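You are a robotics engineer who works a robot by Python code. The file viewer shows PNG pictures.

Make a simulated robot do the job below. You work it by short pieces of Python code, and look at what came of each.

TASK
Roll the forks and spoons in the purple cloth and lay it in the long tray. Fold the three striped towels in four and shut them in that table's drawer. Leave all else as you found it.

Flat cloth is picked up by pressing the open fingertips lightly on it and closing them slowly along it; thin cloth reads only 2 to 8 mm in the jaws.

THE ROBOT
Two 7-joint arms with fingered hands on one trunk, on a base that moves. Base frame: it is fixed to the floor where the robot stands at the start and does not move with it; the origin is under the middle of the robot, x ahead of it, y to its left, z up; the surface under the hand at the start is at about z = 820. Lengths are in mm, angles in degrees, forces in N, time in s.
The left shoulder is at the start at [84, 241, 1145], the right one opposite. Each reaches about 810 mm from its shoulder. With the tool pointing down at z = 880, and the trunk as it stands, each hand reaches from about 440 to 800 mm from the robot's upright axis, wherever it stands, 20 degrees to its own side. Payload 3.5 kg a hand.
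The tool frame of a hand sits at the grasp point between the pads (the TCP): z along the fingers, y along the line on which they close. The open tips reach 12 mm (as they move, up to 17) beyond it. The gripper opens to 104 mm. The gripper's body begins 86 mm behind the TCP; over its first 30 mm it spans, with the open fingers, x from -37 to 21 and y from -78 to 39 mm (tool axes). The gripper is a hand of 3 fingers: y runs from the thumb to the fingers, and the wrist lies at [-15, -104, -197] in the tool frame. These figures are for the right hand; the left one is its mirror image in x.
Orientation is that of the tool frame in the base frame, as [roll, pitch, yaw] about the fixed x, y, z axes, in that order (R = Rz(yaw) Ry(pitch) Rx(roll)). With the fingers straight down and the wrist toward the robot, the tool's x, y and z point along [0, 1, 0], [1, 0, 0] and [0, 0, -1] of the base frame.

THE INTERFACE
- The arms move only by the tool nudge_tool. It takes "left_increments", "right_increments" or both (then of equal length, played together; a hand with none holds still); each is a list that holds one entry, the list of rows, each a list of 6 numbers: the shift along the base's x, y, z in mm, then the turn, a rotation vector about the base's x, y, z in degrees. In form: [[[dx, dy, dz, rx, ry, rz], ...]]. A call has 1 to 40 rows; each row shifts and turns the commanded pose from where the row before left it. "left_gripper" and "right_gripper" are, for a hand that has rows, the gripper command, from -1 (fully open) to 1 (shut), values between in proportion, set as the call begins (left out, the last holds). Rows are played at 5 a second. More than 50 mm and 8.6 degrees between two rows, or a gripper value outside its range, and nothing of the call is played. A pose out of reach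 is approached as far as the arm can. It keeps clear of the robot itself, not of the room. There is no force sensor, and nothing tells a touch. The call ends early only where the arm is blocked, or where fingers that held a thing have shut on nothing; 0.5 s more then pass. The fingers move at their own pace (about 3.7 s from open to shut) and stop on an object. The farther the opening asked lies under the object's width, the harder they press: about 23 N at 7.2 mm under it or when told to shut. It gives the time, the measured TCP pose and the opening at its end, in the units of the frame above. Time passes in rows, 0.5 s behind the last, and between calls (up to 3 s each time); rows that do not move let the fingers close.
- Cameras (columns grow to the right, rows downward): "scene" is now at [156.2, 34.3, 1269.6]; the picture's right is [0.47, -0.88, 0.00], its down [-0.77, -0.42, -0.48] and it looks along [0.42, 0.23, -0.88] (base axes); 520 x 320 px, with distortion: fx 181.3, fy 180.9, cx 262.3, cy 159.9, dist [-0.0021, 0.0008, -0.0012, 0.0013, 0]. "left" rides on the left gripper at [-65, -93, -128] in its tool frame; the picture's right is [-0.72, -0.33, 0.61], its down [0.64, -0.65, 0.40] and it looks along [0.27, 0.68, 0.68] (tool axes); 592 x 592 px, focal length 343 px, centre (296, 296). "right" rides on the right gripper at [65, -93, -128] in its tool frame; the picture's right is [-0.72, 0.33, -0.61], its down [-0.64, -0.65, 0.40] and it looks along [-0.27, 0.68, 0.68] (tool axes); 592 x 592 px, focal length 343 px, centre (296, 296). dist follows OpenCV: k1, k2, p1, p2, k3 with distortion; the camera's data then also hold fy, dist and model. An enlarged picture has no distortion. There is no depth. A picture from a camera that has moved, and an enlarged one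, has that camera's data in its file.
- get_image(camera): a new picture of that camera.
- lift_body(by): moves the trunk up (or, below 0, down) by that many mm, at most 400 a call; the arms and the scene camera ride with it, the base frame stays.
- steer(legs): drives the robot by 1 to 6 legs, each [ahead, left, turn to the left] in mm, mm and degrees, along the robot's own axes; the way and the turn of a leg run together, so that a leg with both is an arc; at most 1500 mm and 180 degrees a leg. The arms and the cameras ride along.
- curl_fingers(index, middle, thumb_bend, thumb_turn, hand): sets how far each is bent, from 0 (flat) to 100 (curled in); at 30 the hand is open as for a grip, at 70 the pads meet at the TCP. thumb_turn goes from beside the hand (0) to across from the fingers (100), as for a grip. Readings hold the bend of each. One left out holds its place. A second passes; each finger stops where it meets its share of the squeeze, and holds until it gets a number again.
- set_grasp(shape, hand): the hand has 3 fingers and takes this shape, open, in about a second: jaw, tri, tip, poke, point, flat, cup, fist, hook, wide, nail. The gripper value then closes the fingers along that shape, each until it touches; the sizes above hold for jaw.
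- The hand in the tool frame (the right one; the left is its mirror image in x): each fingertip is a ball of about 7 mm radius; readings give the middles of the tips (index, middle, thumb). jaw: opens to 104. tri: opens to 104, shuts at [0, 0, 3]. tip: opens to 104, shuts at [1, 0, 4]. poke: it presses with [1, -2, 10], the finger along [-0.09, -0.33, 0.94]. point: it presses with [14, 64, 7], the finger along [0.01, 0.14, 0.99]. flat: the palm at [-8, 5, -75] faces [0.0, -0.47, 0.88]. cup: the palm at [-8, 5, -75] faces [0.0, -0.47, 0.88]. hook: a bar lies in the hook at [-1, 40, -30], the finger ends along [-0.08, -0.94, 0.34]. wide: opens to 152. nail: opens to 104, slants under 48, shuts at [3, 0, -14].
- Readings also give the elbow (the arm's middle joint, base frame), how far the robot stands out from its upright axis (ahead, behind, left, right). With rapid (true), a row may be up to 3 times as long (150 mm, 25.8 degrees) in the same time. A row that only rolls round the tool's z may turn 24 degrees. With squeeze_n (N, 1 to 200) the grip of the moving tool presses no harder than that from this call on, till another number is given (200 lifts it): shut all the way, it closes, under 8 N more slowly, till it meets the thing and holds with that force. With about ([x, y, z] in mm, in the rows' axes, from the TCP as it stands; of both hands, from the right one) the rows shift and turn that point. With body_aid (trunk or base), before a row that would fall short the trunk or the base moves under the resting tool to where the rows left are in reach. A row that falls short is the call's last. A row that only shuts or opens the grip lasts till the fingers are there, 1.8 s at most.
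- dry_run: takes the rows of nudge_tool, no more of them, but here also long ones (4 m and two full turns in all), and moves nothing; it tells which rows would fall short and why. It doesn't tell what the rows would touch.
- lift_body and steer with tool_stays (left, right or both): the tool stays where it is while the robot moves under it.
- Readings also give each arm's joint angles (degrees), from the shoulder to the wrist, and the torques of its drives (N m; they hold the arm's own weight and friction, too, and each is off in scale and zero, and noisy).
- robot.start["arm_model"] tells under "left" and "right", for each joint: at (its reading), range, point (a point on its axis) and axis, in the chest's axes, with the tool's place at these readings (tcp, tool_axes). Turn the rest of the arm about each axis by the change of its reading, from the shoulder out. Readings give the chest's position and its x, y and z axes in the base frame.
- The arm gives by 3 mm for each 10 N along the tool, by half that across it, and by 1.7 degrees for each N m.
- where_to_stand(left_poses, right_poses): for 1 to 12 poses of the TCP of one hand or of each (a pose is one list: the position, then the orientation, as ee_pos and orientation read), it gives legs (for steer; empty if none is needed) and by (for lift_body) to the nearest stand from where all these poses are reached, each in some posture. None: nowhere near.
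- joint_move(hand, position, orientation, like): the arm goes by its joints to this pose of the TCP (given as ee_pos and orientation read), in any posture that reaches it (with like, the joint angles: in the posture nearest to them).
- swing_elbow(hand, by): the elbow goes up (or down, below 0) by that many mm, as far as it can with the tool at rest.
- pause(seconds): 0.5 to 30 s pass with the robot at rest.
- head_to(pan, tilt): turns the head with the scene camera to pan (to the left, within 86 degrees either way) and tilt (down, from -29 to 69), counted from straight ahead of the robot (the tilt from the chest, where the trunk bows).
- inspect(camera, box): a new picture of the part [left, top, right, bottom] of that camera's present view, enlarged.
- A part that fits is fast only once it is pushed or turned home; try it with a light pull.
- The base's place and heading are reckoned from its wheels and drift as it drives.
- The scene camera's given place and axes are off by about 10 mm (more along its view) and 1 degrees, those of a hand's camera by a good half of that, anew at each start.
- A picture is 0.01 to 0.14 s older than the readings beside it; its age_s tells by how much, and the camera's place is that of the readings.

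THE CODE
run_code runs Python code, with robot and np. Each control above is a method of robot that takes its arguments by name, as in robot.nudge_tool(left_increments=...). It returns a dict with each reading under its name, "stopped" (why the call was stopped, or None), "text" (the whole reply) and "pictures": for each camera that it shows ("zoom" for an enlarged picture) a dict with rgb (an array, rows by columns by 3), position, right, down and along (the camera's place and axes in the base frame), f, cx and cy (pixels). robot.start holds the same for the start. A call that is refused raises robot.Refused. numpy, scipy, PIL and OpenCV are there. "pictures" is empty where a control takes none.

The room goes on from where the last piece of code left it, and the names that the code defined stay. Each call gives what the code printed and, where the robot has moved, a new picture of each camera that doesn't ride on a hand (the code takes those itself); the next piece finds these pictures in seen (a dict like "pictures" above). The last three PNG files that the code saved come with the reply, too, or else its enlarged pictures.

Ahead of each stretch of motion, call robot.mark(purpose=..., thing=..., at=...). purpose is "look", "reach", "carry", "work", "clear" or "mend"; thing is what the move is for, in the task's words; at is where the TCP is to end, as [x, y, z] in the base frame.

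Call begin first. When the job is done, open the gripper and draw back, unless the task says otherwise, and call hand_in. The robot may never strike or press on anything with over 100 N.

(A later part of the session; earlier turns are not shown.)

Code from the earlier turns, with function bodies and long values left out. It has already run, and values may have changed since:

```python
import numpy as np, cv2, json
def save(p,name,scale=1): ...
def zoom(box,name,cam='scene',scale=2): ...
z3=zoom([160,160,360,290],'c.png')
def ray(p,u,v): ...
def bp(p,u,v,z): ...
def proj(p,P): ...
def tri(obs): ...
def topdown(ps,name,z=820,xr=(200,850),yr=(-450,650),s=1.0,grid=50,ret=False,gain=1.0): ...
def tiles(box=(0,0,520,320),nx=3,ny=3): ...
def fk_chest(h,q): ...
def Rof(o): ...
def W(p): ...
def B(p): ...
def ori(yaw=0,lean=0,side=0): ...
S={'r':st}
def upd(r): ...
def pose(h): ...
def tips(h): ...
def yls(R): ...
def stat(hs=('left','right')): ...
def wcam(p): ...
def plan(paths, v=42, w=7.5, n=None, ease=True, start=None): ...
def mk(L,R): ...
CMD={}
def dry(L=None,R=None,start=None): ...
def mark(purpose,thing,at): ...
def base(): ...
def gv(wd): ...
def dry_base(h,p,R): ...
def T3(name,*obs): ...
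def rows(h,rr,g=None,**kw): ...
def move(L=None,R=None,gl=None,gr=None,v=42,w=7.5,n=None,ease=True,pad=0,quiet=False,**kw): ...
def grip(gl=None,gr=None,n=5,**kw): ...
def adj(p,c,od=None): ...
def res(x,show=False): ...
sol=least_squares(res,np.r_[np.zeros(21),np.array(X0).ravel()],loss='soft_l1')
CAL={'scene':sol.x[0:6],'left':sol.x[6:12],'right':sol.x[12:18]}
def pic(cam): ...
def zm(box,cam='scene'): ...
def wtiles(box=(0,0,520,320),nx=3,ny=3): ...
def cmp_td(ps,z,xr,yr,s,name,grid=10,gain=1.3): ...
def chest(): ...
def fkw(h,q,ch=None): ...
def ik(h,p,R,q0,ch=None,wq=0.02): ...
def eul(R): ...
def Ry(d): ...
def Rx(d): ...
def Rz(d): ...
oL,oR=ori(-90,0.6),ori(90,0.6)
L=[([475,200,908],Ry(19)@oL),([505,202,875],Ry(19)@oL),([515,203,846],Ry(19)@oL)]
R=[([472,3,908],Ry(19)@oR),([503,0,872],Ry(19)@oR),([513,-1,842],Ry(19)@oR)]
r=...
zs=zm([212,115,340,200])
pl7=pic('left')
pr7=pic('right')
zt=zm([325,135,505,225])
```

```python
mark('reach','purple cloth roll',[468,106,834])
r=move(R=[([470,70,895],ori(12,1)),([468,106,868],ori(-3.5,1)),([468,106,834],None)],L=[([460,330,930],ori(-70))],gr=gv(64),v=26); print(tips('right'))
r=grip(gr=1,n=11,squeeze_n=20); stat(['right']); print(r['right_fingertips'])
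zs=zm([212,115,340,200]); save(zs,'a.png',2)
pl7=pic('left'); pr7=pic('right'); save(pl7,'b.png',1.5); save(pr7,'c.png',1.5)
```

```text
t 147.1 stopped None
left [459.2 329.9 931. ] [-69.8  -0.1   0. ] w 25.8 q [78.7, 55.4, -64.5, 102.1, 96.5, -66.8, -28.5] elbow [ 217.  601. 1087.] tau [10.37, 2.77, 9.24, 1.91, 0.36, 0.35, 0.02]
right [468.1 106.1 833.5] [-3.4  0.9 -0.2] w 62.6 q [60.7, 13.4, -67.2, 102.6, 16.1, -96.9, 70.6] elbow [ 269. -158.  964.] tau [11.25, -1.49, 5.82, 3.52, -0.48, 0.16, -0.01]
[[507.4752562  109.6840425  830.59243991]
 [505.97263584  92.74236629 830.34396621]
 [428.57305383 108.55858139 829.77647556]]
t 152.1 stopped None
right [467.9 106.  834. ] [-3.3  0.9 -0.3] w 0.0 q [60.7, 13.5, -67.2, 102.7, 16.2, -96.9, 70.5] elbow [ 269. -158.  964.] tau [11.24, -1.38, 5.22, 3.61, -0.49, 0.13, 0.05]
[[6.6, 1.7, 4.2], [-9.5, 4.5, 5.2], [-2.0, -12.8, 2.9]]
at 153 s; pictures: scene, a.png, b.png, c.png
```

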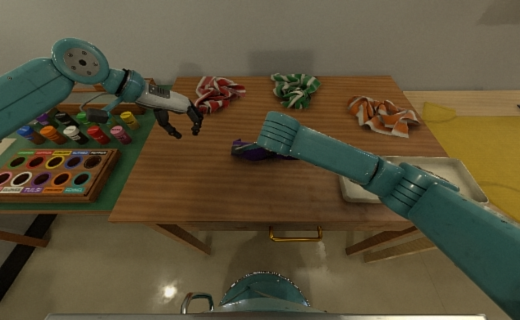

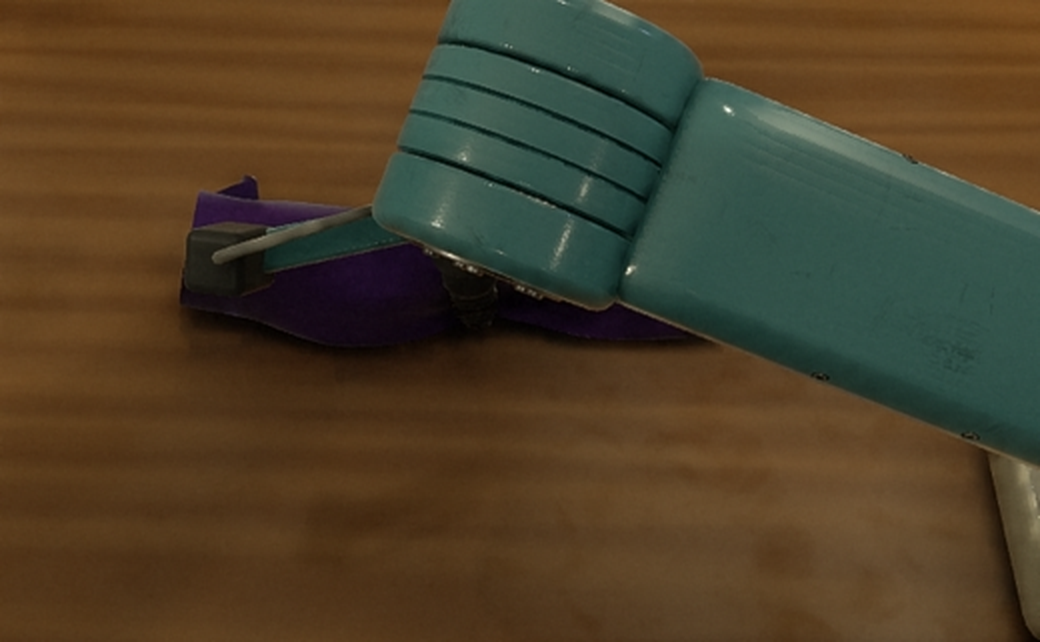

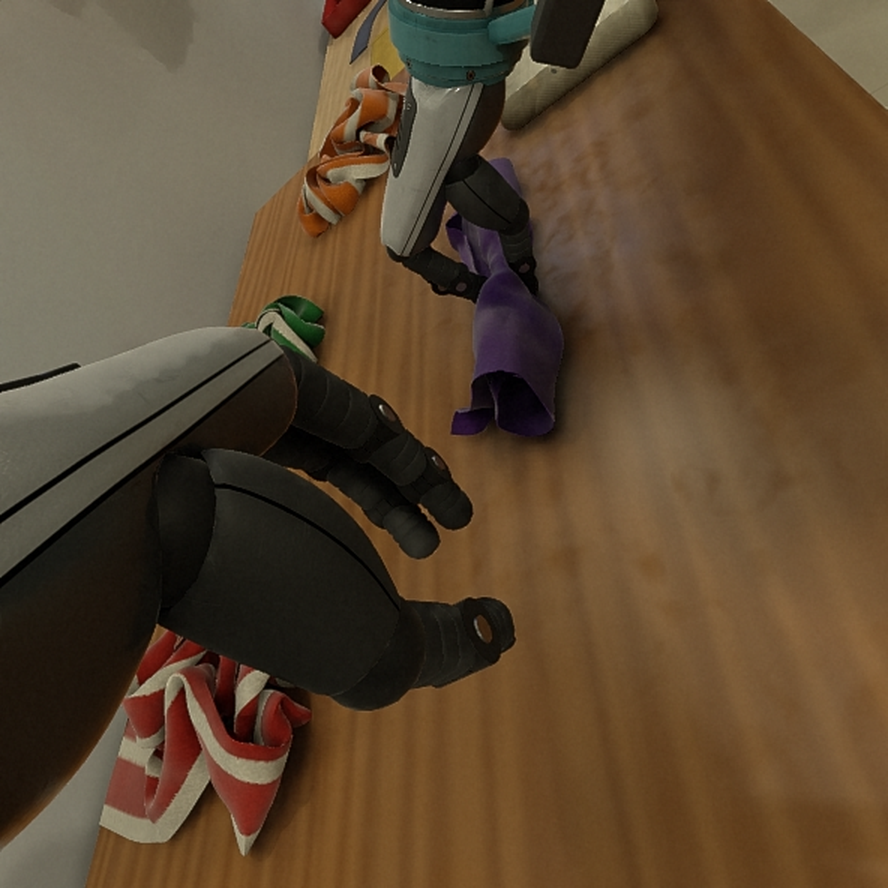

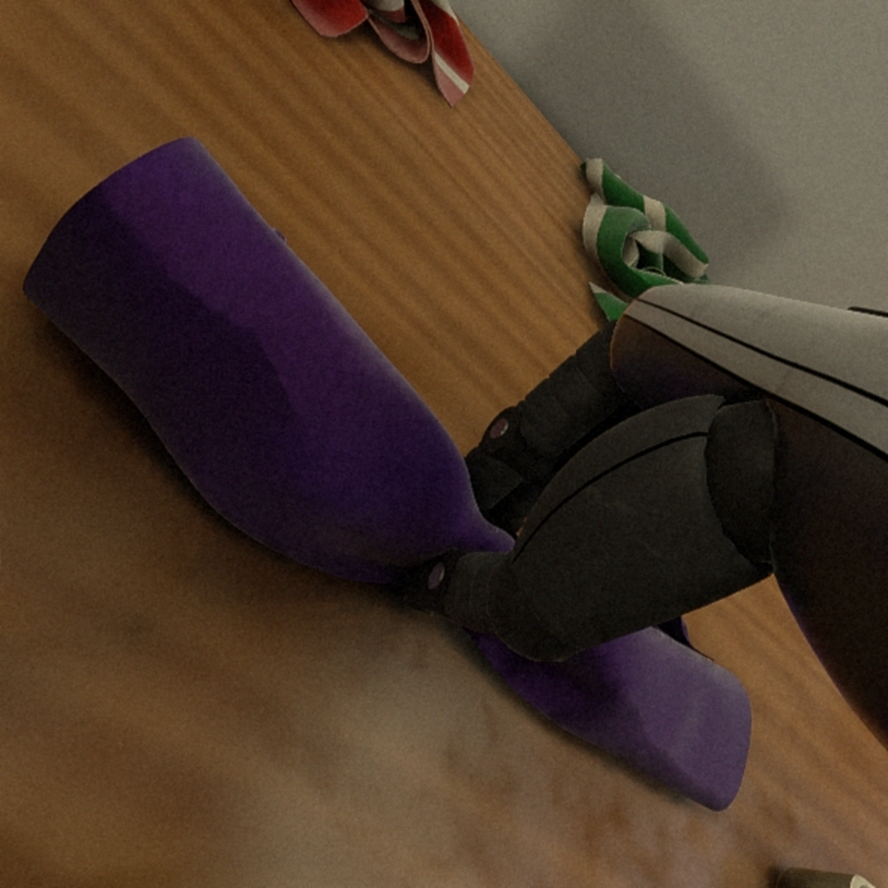

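```python
mark('carry','purple cloth roll',[368,-252,838])
r=move(R=[([468,106,850],None),([464,98,878],None)],v=10); print(r['right_fingertips'])
zs=zm([212,115,340,200]); save(zs,'a.png',2)
pl7=zm([220,90,420,330],'left'); pr7=pic('right'); save(pl7,'b.png',1.5); save(pr7,'c.png',1.5)
```

```text
t 154.3 stopped None
right [464.1  97.9 877.6] [-3.3  0.9 -0.3] w 0.0 q [64.4, 14.3, -64.4, 107.4, 20.5, -102.9, 69.7] elbow [ 280. -163.  981.] tau [12.84, -1.78, 6.28, 3.44, -0.66, 0.08, 0.03]
[[6.6, 1.7, 4.2], [-9.5, 4.5, 5.2], [-2.0, -12.8, 2.9]]
at 155 s; pictures: scene, a.png, b.png, c.png
```

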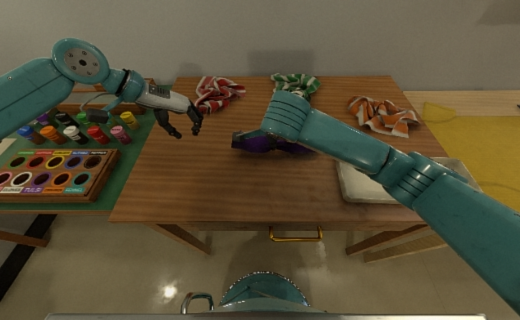

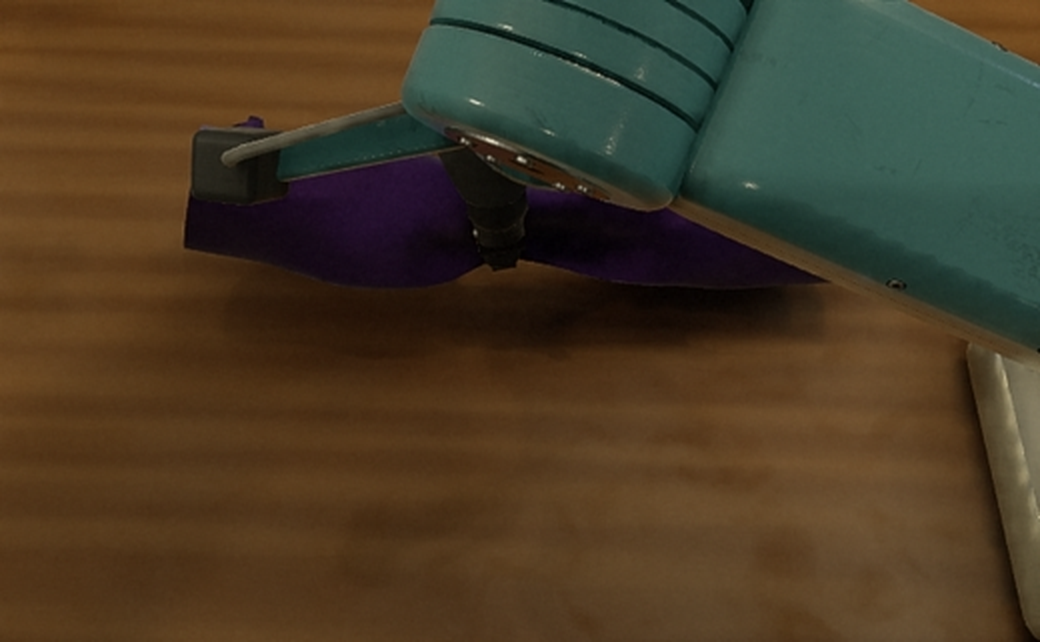

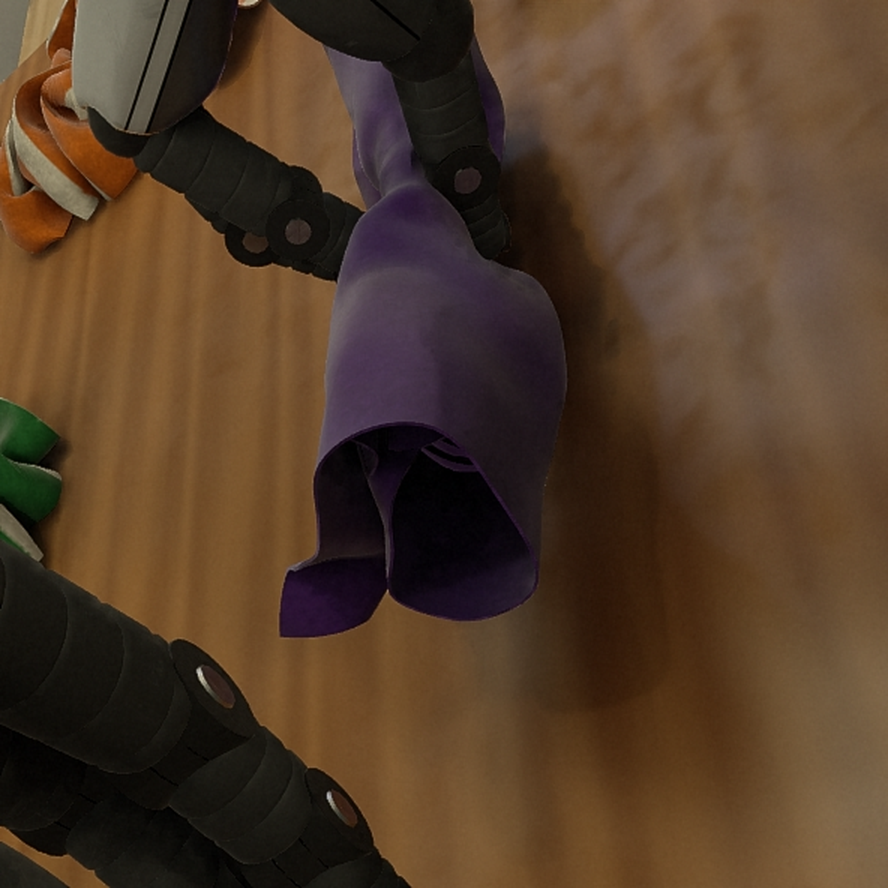

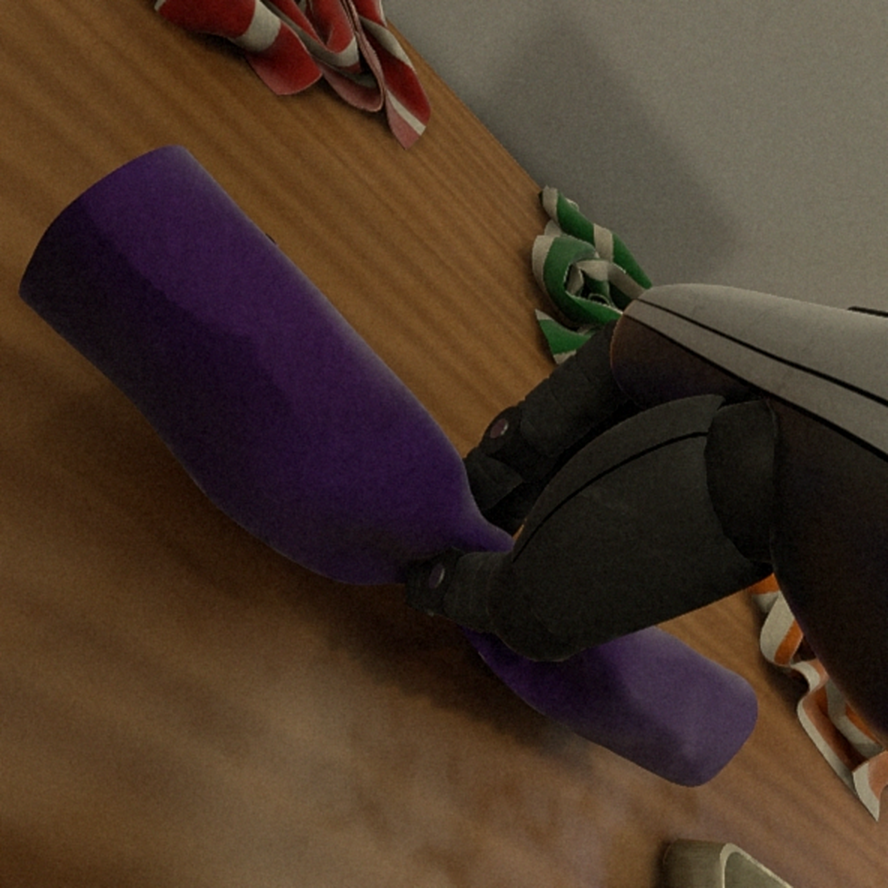

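```python
R=[([445,20,902],ori(-3.3,-2)),([365,-200,902],ori(-3.3,-12)),([345,-250,885],ori(-3.3,-16)),([346,-252,860],None),([366,-253,840],None)]
t=dry(R=R,start=CMD)
if 'every row' in t:
    r=move(R=R,v=28); print(r['right_fingertips'])
    zt=zm([325,120,505,225]); save(zt,'a.png',2)
    pr7=pic('right'); save(pr7,'c.png',1.5)
```

```text
every row is in reach
right fingertips at the last pose, as now bent (base frame): [[412.0, -160.0, 836.0], [417.0, -175.0, 834.0], [401.0, -170.0, 841.0]]
t 161.5 stopped None
right [ 366.5 -253.7  839.6] [ -3.2 -16.1  -0.2] w 0.0 q [33.6, 79.1, -35.3, 120.3, 61.5, -69.5, 42.3] elbow [  80. -406. 1088.] tau [6.48, 9.76, 6.69, 1.86, -0.32, 0.26, 0.08]
[[6.6, 1.7, 4.2], [-9.5, 4.5, 5.2], [-2.0, -12.8, 2.9]]
at 162 s; pictures: scene, a.png, c.png
```

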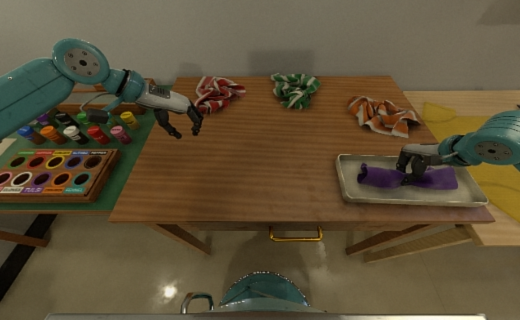

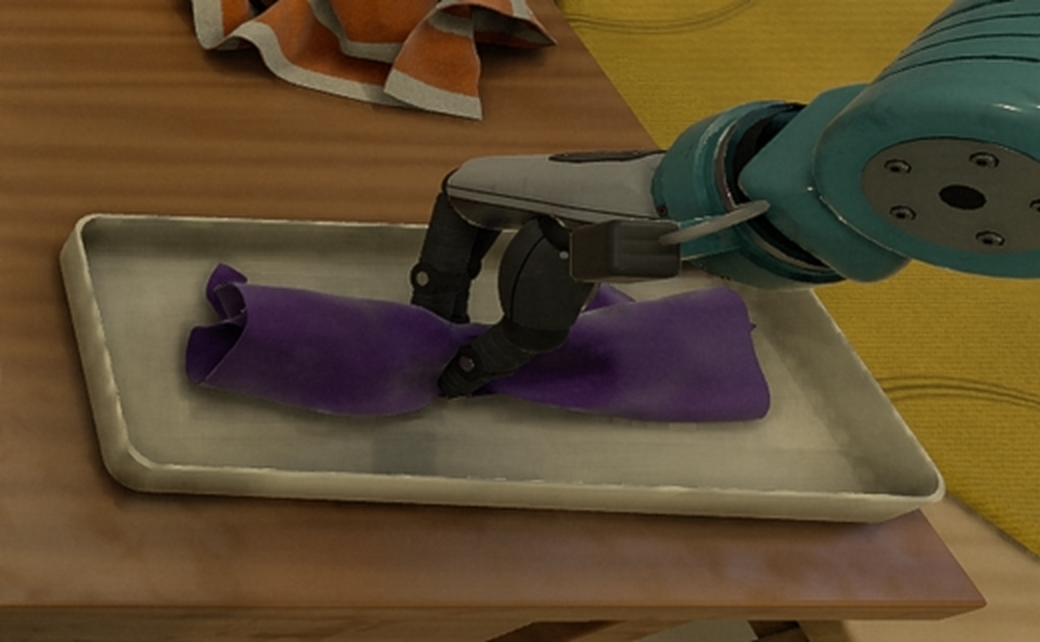

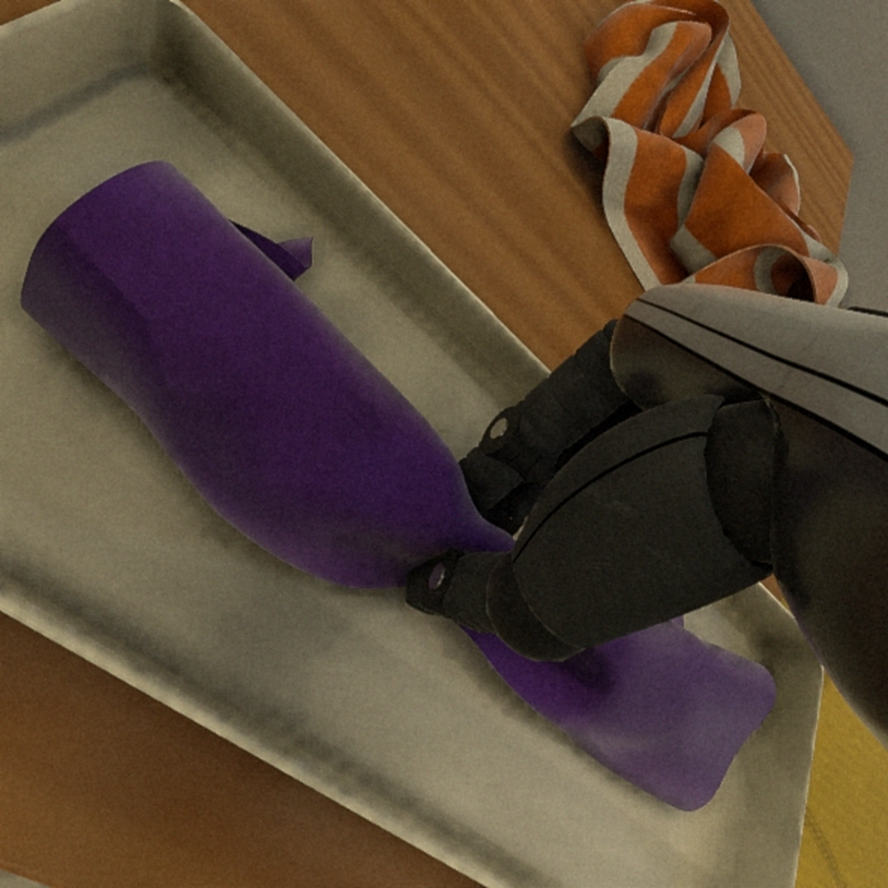

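```python
mark('clear','purple cloth roll',[420,-200,940])
r=move(R=[([366,-253,844],ori(-3.3,-10))],gr=gv(52),n=8,ease=False,quiet=True)
r=move(R=[([366,-253,885],ori(-3,-5)),([430,-200,950],ori(10,0))],v=30)
zt=zm([335,135,495,215]); save(zt,'a.png',2)
pr7=pic('right'); save(pr7,'c.png',1.5)
T5=wtiles((160,60,440,150),4,2); topdown(T5,'b.png',z=830,xr=(480,960),yr=(-480,460),s=1.25,gain=1.4)
```

```text
t 165.8 stopped None
right [ 430.  -200.3  950.5] [10.1 -0.  -0.2] w 52.5 q [47.7, 72.1, -29.4, 124.4, 63.3, -74.4, 33.0] elbow [ 114. -396. 1076.] tau [6.45, 8.05, 6.51, 1.24, -0.35, 0.46, 0.09]
at 166 s; pictures: scene, a.png, c.png, b.png
```

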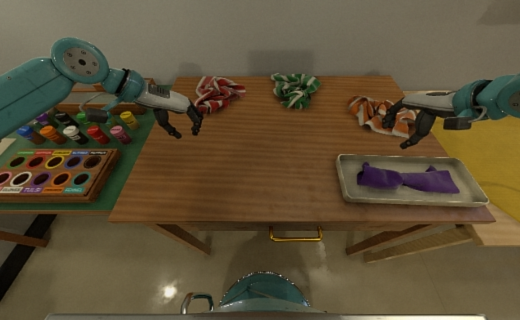

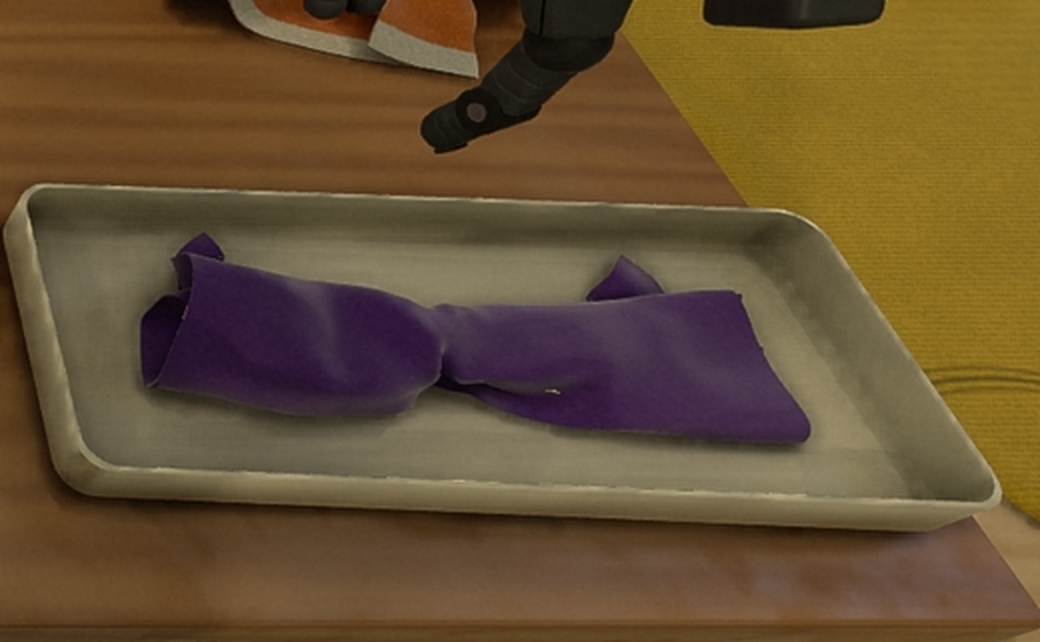

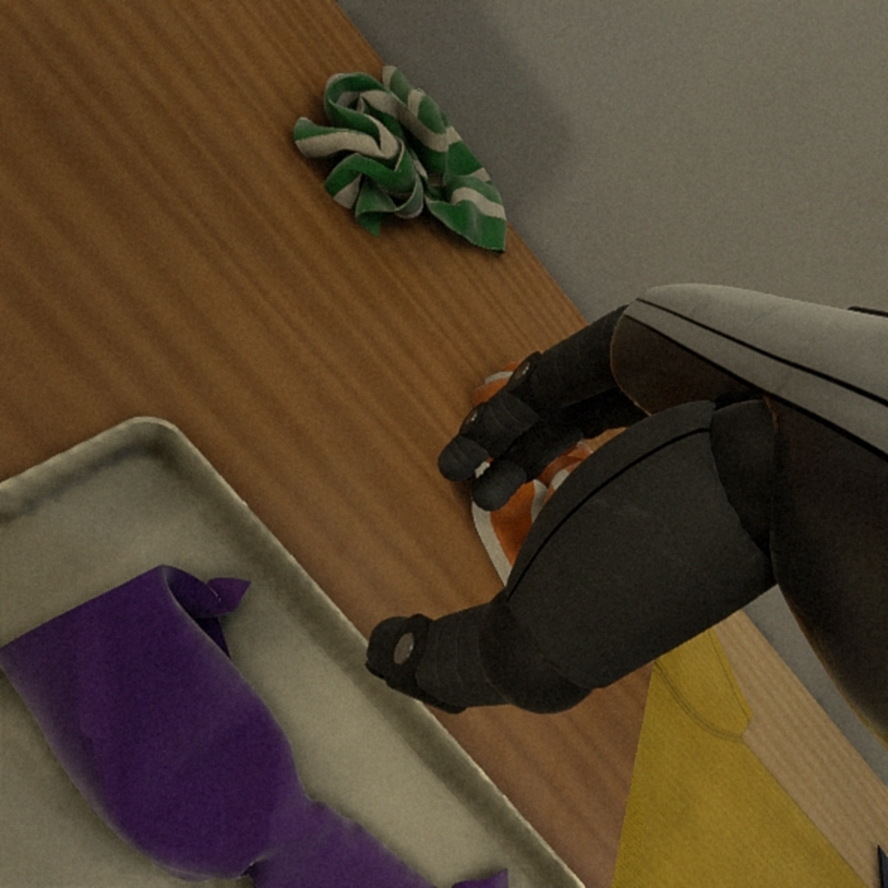

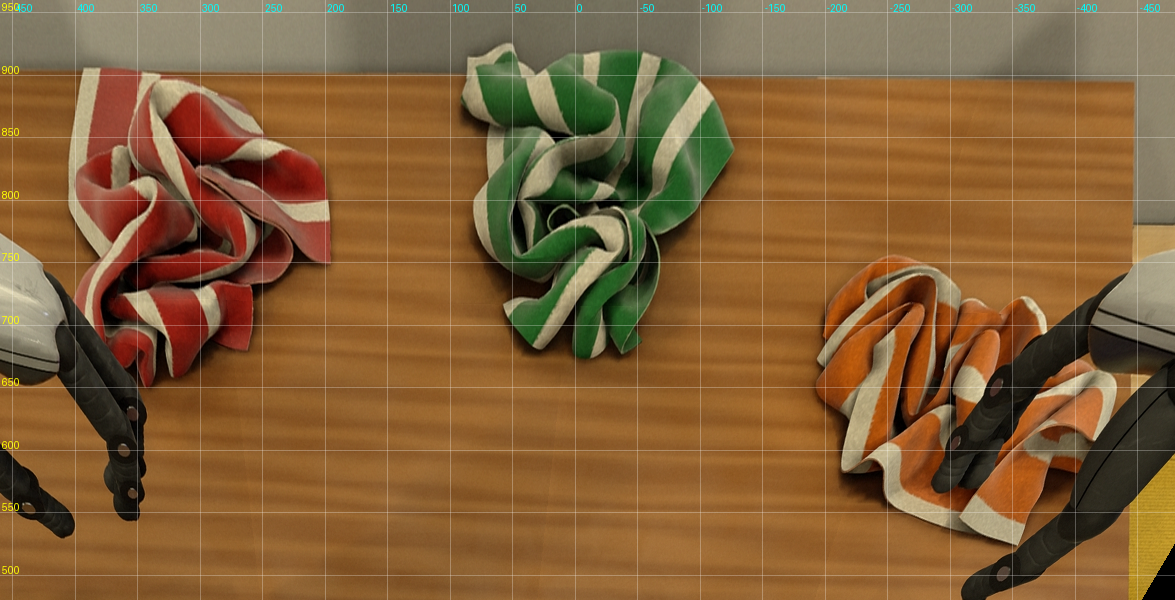

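```python
zt=zm([385,160,465,205]); save(zt,'a.png',2)
zR=zm([180,68,256,120]); save(zR,'b.png',2)
zG=zm([258,66,334,118]); save(zG,'c.png',2)
```

```text
at 166 s; pictures: a.png, b.png, c.png
```

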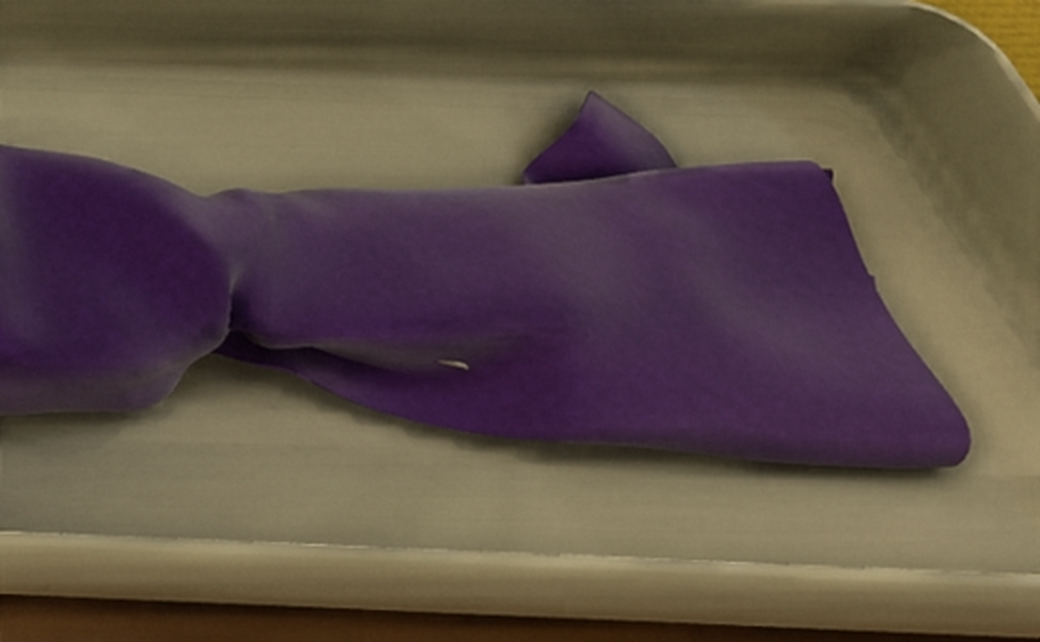

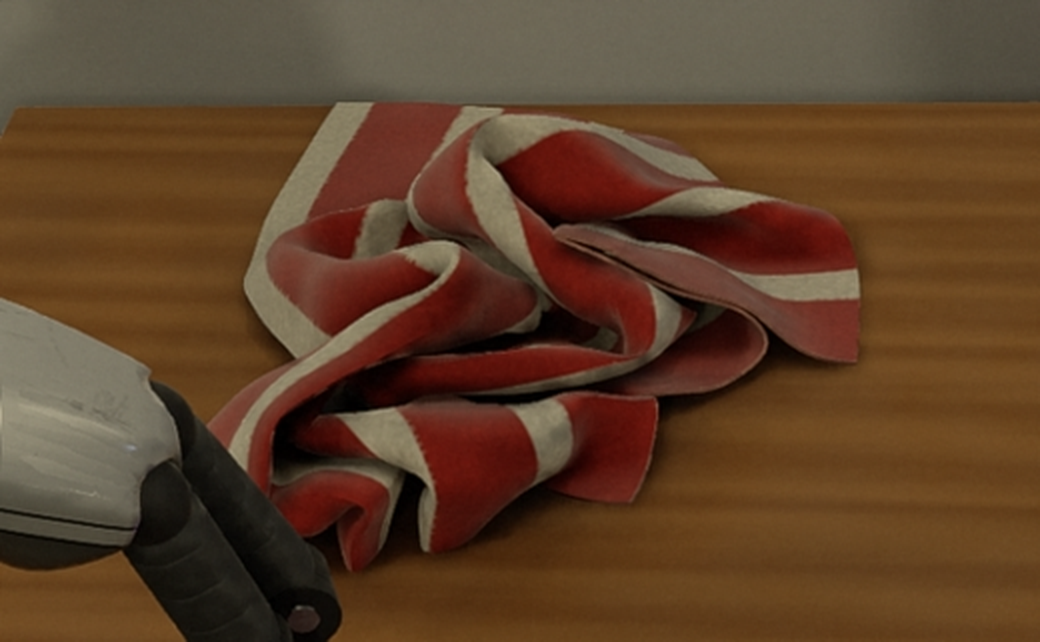

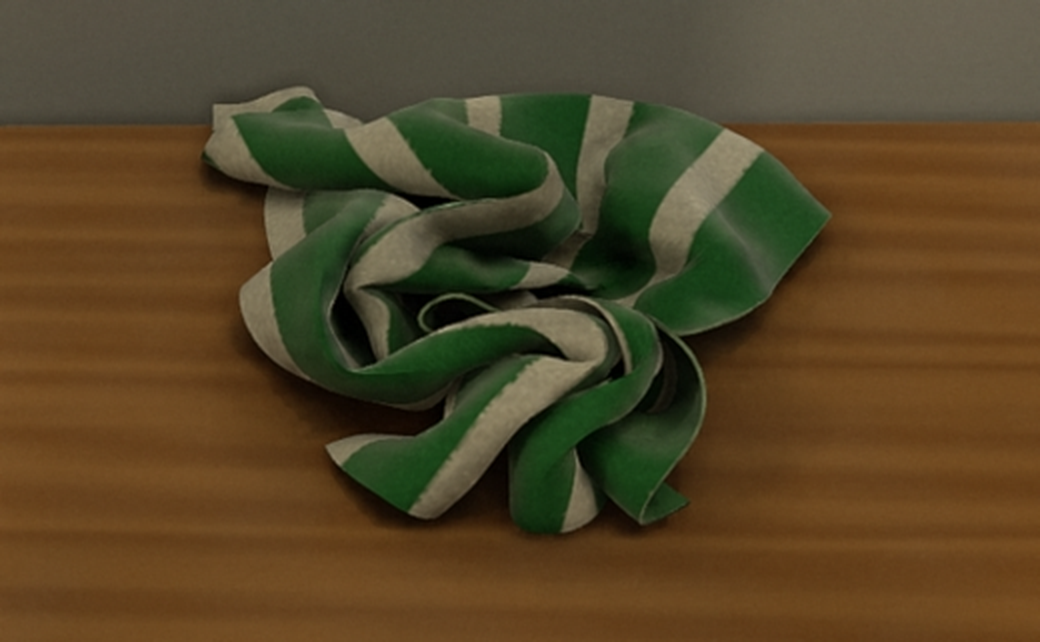

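```python
zd=zm([100,190,300,320]); save(zd,'a.png',2)
zd2=zm([260,190,500,320]); save(zd2,'b.png',2)
zd3=zm([250,205,350,265]); save(zd3,'c.png',2)
print(S['r']['stands out'])
```

```text
[550.0, 240.0, 550.0, 600.0]
at 166 s; pictures: a.png, b.png, c.png
```

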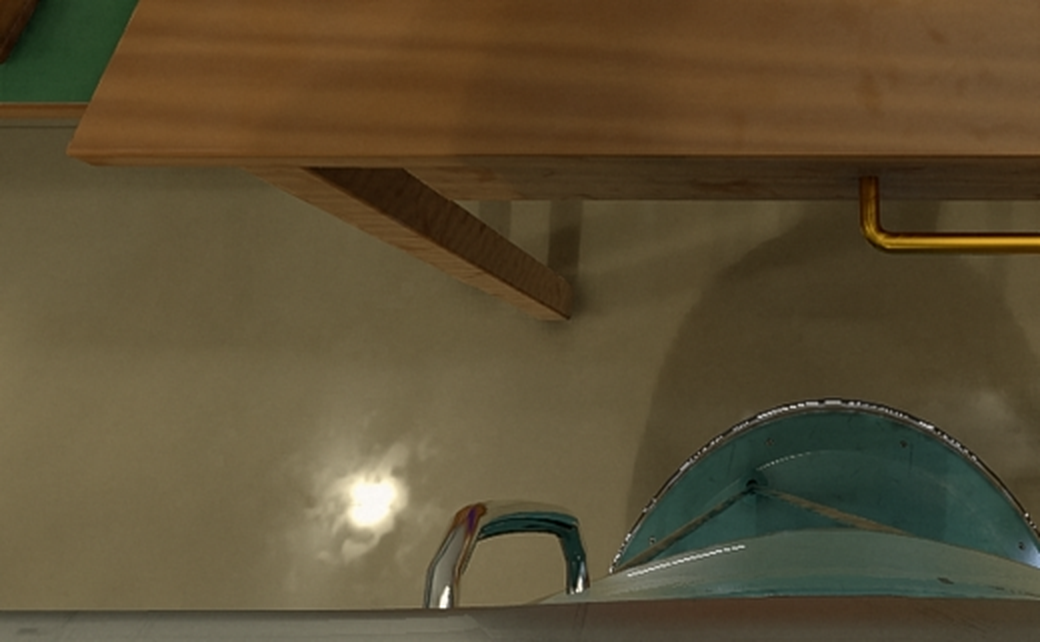

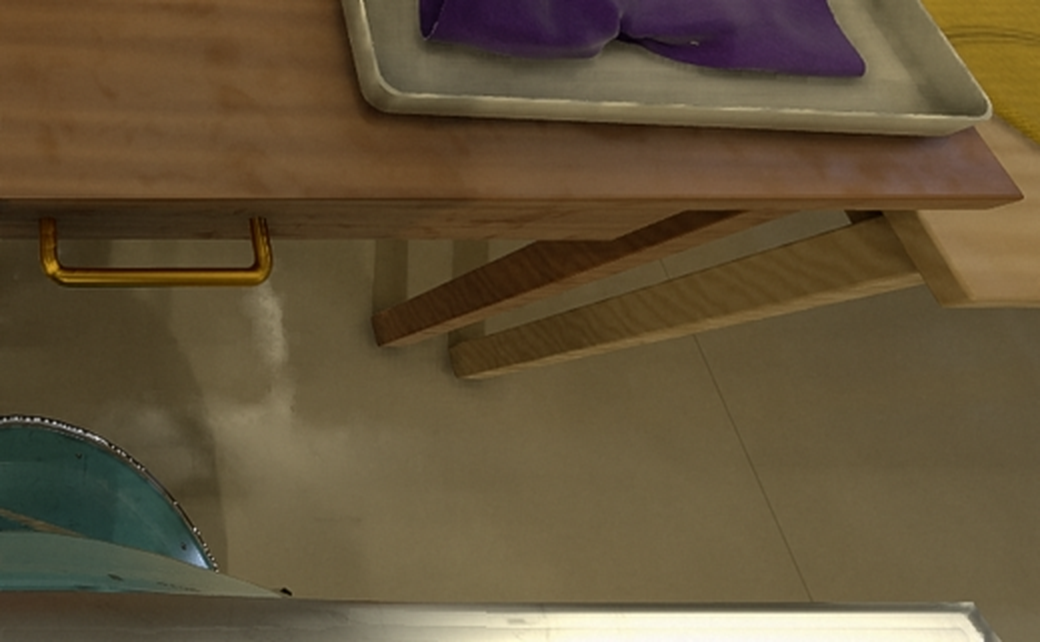

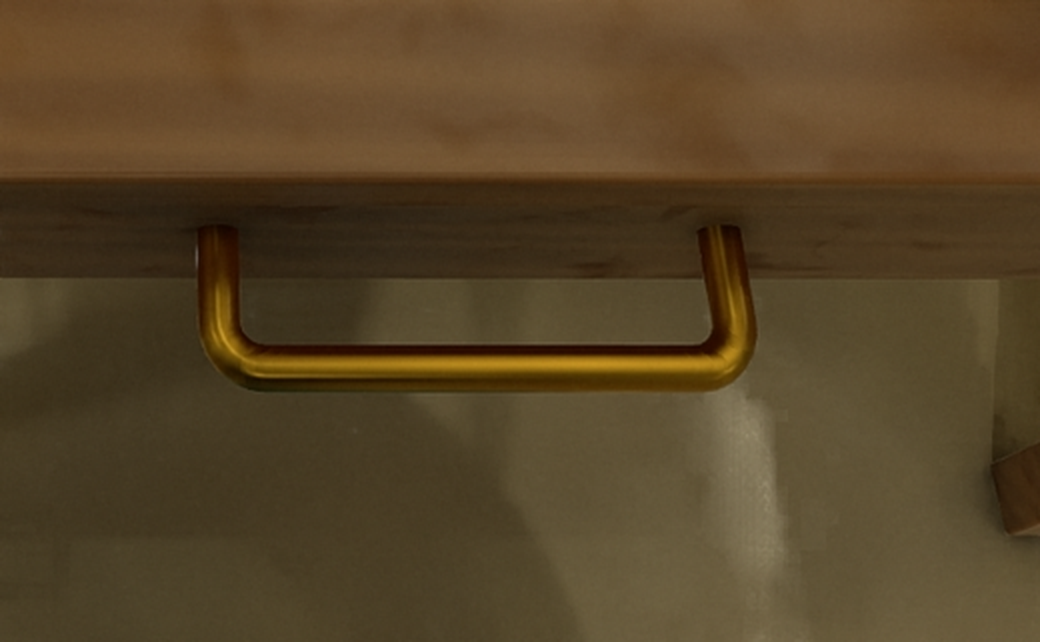

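```python
z3w=adj(wcam(z3),CAL['scene'],sol.x[18:21])
T3('post L',(z3w,414,236,2),(zd3,218,228,2)); T3('post R',(z3w,646,302,2),(zd3,718,228,2))
T3('bar L',(z3w,404,296,2),(zd3,228,358,2)); T3('bar R',(z3w,628,357,2),(zd3,728,358,2))
print('edge',bp(zd3,250,89,821),bp(zd,34,76,821),bp(zd2,511,99,821))
def onA(p,u,v,a): o,d=ray(p,u,v); return o+d*(a-o[0])/d[0]
def onB(p,u,v,b): o,d=ray(p,u,v); return o+d*(b-o[1])/d[1]
for a in(258,265): print('front bottom',onA(zd3,250,139,a),onA(zd,225,99,a),onA(zd2,305,119,a))
def handcam(h,p,R):
    sg=-1 if h=='left' else 1
    rt=np.array([-0.72,0.33*sg,-0.61*sg]); dn=np.array([-0.64*sg,-0.65,0.40]); al=np.array([-0.27*sg,0.68,0.68])
    return adj(dict(position=p+R@[65*sg,-93,-128],right=R@rt,down=R@dn,along=R@al,f=342.6,cx=296,cy=296),CAL[h])
c=handcam('left',np.array([431.5,199.1,927.5]),Ry(18.1)@ori(-89.8,.7))
for u,v in((830,5),(826,60),(835,130),(858,168),(826,447)): print(np.round(onB(c,u/1.5,v/1.5,129)))
c=handcam('right',np.array([430.2,7.1,926.7]),Ry(18)@ori(89.9,.7))
for u,v in((120,5),(118,80),(98,155),(50,195),(0,215),(5,345),(30,430),(85,415)): print(np.round(onB(c,u/1.5,v/1.5,129)))
print('base front',bp(zd,417,201,150))
```

```text
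post L [265.8 106.9 745.5] [0.4, 0.4]
post R [266.2 -33.6 738. ] [0.5, 0.5]
bar L [234.6 104.5 729.9] [1.1, 1.1]
bar R [233.6 -30.2 736.1] [0.6, 0.6]
edge [257.28090692  41.81120024 821.        ] [263.18607495 523.84625126 821.        ] [ 251.95994596 -449.28250846  821.        ]
front bottom [258.          26.05786626 720.94958628] [258.         353.4751897  741.09303283] [ 258.         -282.80058485  711.86486655]
front bottom [265.          20.59180211 691.49473785] [265.         365.17276764 712.69413008] [ 265.         -304.45741087  681.93378529]
[249. 129. 989.]
[248. 129. 974.]
[240. 129. 948.]
[225. 129. 926.]
[202. 129. 723.]
[219. 129. 968.]
[215. 129. 939.]
[199. 129. 898.]
[165. 129. 858.]
[124. 129. 825.]
[ 91. 129. 696.]
[ 83. 129. 582.]
[152. 129. 656.]
base front [185.95500048 127.79013249 150.        ]
at 166 s; pictures: none, as the robot has not moved
```

```python
def drive(a,b,hd=0,**kw):
    a0,b0,h0=base(); d=Rz(-h0)@np.array([a-a0,b-b0,0]); dh=hd-h0
    d=Rz(-dh/2)@d
    r=upd(robot.steer(legs=[[float(d[0]),float(d[1]),float(dh)]],**kw))
    CMD['left']=None; CMD['right']=None
    print('base',base(),r['stopped']); return r
mark('reach','red striped towel',[705,280,829])
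r=drive(-3,200,0); stat()
r=move(L=[([600,350,935],ori(-30)),([665,280,905],ori(10))],R=[([470,-100,950],ori(15)),([480,-60,950],ori(25))],gl=gv(44),gr=gv(50))
pl7=pic('left'); pr7=pic('right'); save(pl7,'a.png',1.5); save(pr7,'b.png',1.5)
s5=pic('scene')
```

```text
base [  2.4 199.2   0.7] None
t 167.2 stopped None
left [509.4 409.1 930.4] [-69.   -0.1   0. ] w 25.8 q [78.7, 55.4, -64.4, 102.1, 96.6, -66.8, -28.6] elbow [ 264.  676. 1086.] tau [10.76, 2.58, 9.17, 1.98, 0.41, 0.32, 0.01]
right [ 486.8 -121.6  950.2] [10.8 -0.  -0.2] w 52.5 q [47.5, 72.3, -29.4, 124.5, 63.2, -74.1, 33.1] elbow [ 173. -322. 1077.] tau [7.11, 7.96, 6.55, 1.13, -0.27, 0.25, 0.04]
t 170.1 stopped None
left [665.2 279.9 905.5] [ 9.8 -0.1 -0.2] w 42.0 q [86.4, 13.3, -75.0, 70.7, 40.1, -79.9, 65.3] elbow [ 375.  487. 1081.] tau [14.39, 0.05, 7.51, 2.87, -0.73, 0.23, 0.04]
right [480.6 -60.  950.4] [24.7  0.1 -0.2] w 49.0 q [52.1, 64.0, -32.6, 126.2, 65.1, -77.2, 25.0] elbow [ 205. -303. 1053.] tau [7.87, 5.81, 6.02, 1.65, -0.31, 0.31, 0.07]
at 170 s; pictures: scene, a.png, b.png
```

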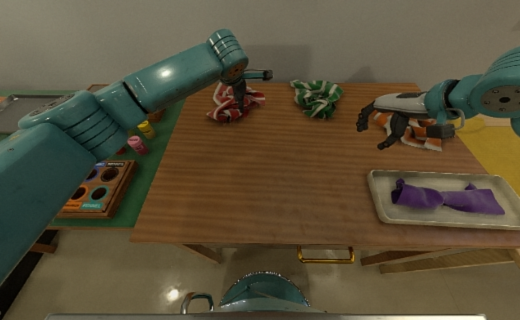

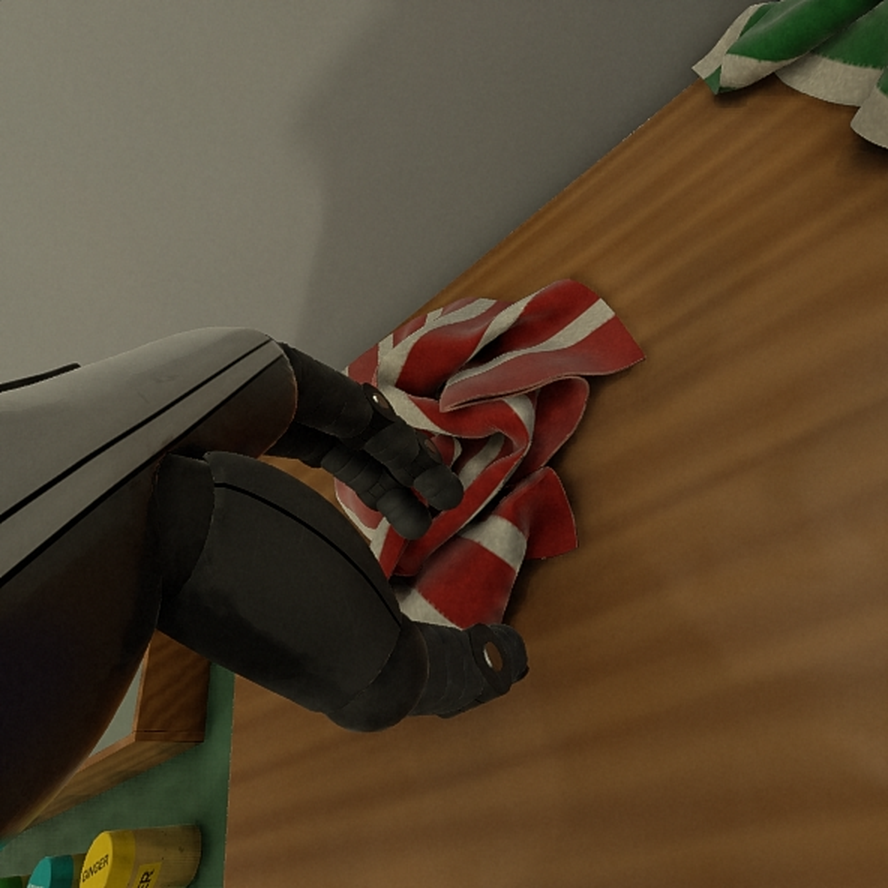

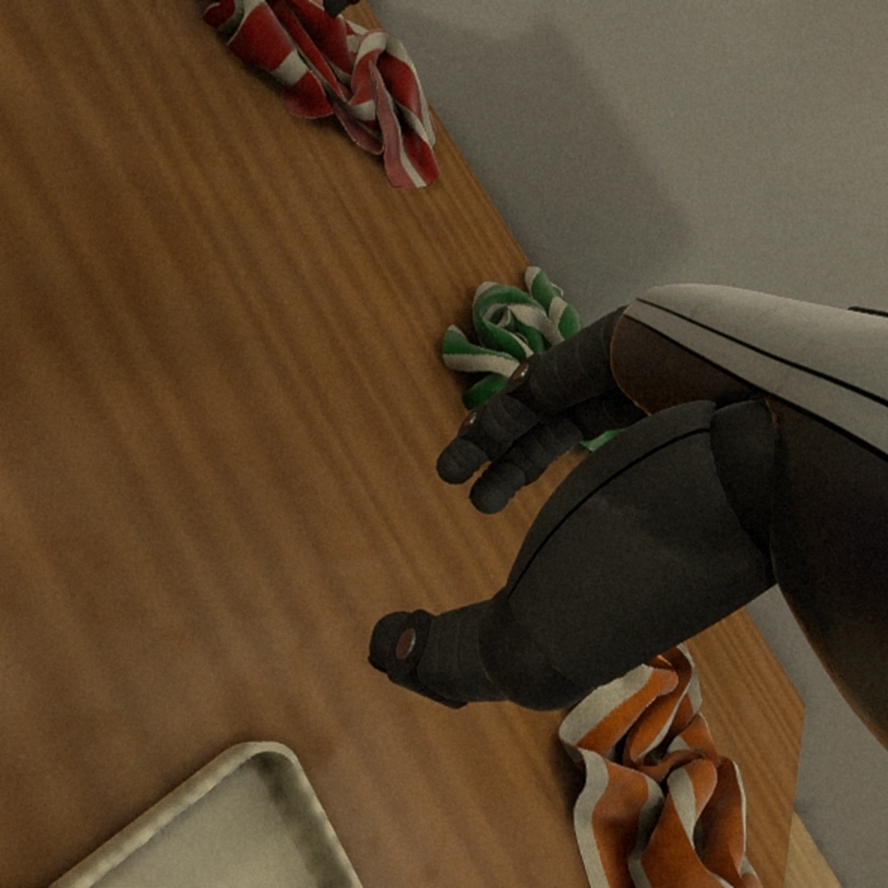

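```python
zl=zm([270,260,440,430],'left'); save(zl,'a.png',1.5)
zr=zm([120,0,300,140],'right'); save(zr,'b.png',1.5)
T3('A',(pl7,577,547,1.5),(zR,632,502,2)); T3('A top',(pl7,548,467,1.5),(zR,657,397,2)); T3('A left',(pl7,526,559,1.5),(zR,548,487,2))
T3('B',(pl7,645,358,1.5),(zR,856,362,2),(pr7,392,186,1.5))
print(bp(pl7,577/1.5,547/1.5,823),bp(zR,316,251,823))
z=zm([110,215,190,255]); print(bp(s5,132,241,821))
```

```text
A [690.5 266.6 822.8] [2.6, 2.6]
A top [726.7 260.6 834.9] [2.9, 2.9]
A left [696.2 292.2 824.3] [1.5, 1.5]
B [761.7 199.6 821.5] [2.1, 2.7, 0.7]
[690.9041681  269.20556749 823.        ] [689.28153906 263.81380909 823.        ]
[263.43455823 518.52429527 821.        ]
at 170 s; pictures: a.png, b.png
```

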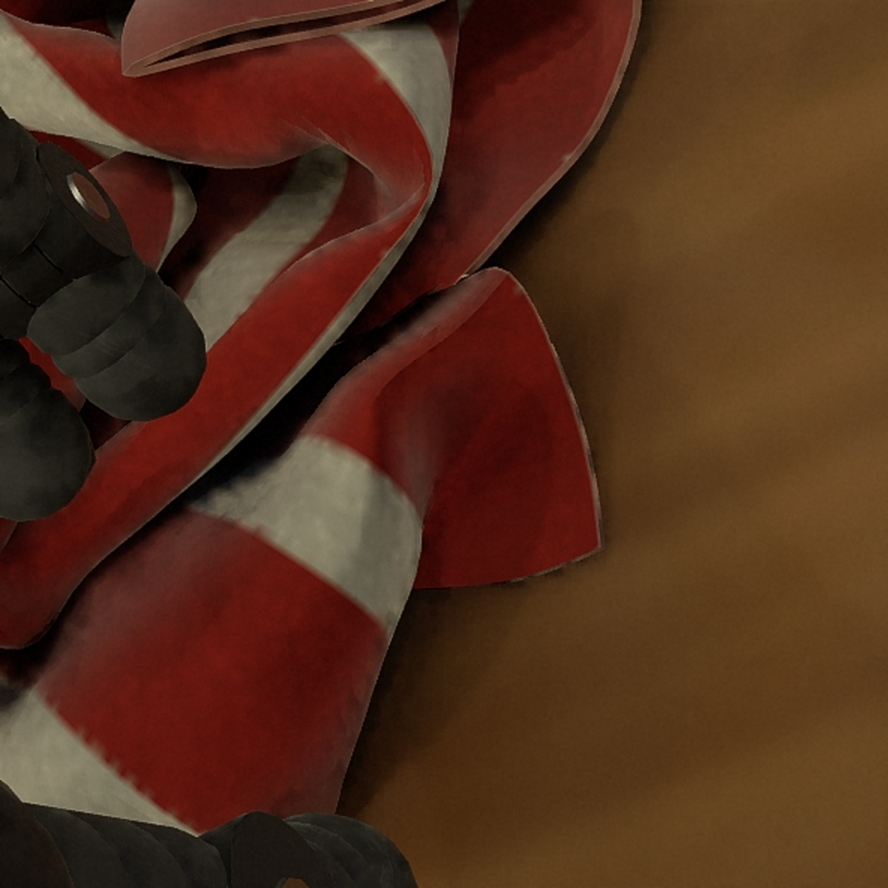

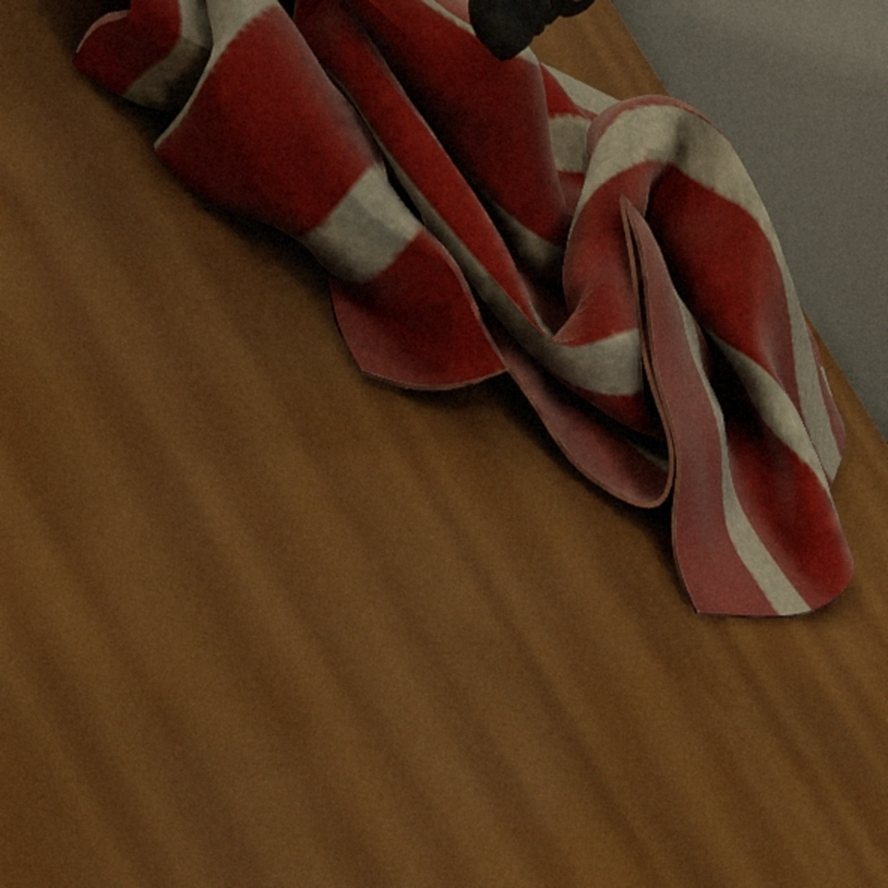

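```python
r=move(L=[([708,274,868],ori(0,0.6)),([716,274,850],None),([716,274,830],None)],gl=gv(25),v=14); print(tips('left'))
zl=zm([200,250,440,490],'left'); save(zl,'a.png',1.0)
r=move(L=[([718,274,830],None)],gl=1,n=5,ease=False,pad=2,squeeze_n=23); print(r['left_fingertips'])
zl=zm([200,250,440,490],'left'); save(zl,'b.png',1.0)
mark('work','red striped towel',[520,330,1150])
r=move(L=[([714,274,850],None),([690,278,900],ori(-5,6))],v=20); print(r['left_fingertips'])
zr=zm([60,0,300,200],'right'); save(zr,'c.png',1.5)
```

```text
t 172.3 stopped None
left [717.4 273.6 834.8] [-0.3  1.2  0.2] w 24.1 q [82.2, 3.6, -74.8, 43.1, 41.2, -57.0, 45.8] elbow [ 373.  435. 1059.] tau [9.74, -1.28, 2.8, 2.54, 0.46, -0.37, 0.06]
[[734.97201936 267.170995   831.54531048]
 [736.94905934 283.95888723 832.14363107]
 [697.49541928 273.36721895 831.5807381 ]]
t 175.2 stopped None
left [719.3 273.6 833.9] [-0.3  1.  -0. ] w 0.0 q [82.4, 3.0, -74.5, 41.4, 41.7, -56.5, 44.8] elbow [ 373.  432. 1060.] tau [11.14, -1.86, 3.48, 2.37, 0.17, -0.2, -0.05]
[[-5.7, 1.3, 4.2], [11.7, -1.1, 3.2], [1.7, -1.5, 1.5]]
t 177.0 stopped None
left [690.4 278.1 900.2] [-5.   6.1  0.1] w 0.0 q [85.0, 16.4, -75.9, 70.4, 40.1, -65.0, 52.3] elbow [ 371.  503. 1074.] tau [14.68, -1.04, 8.24, 2.42, -0.43, 0.29, -0.04]
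[[-6.8, 5.2, 4.2], [12.4, 2.0, 2.9], [0.4, -2.8, 1.6]]
at 177 s; pictures: scene, a.png, b.png, c.png
```

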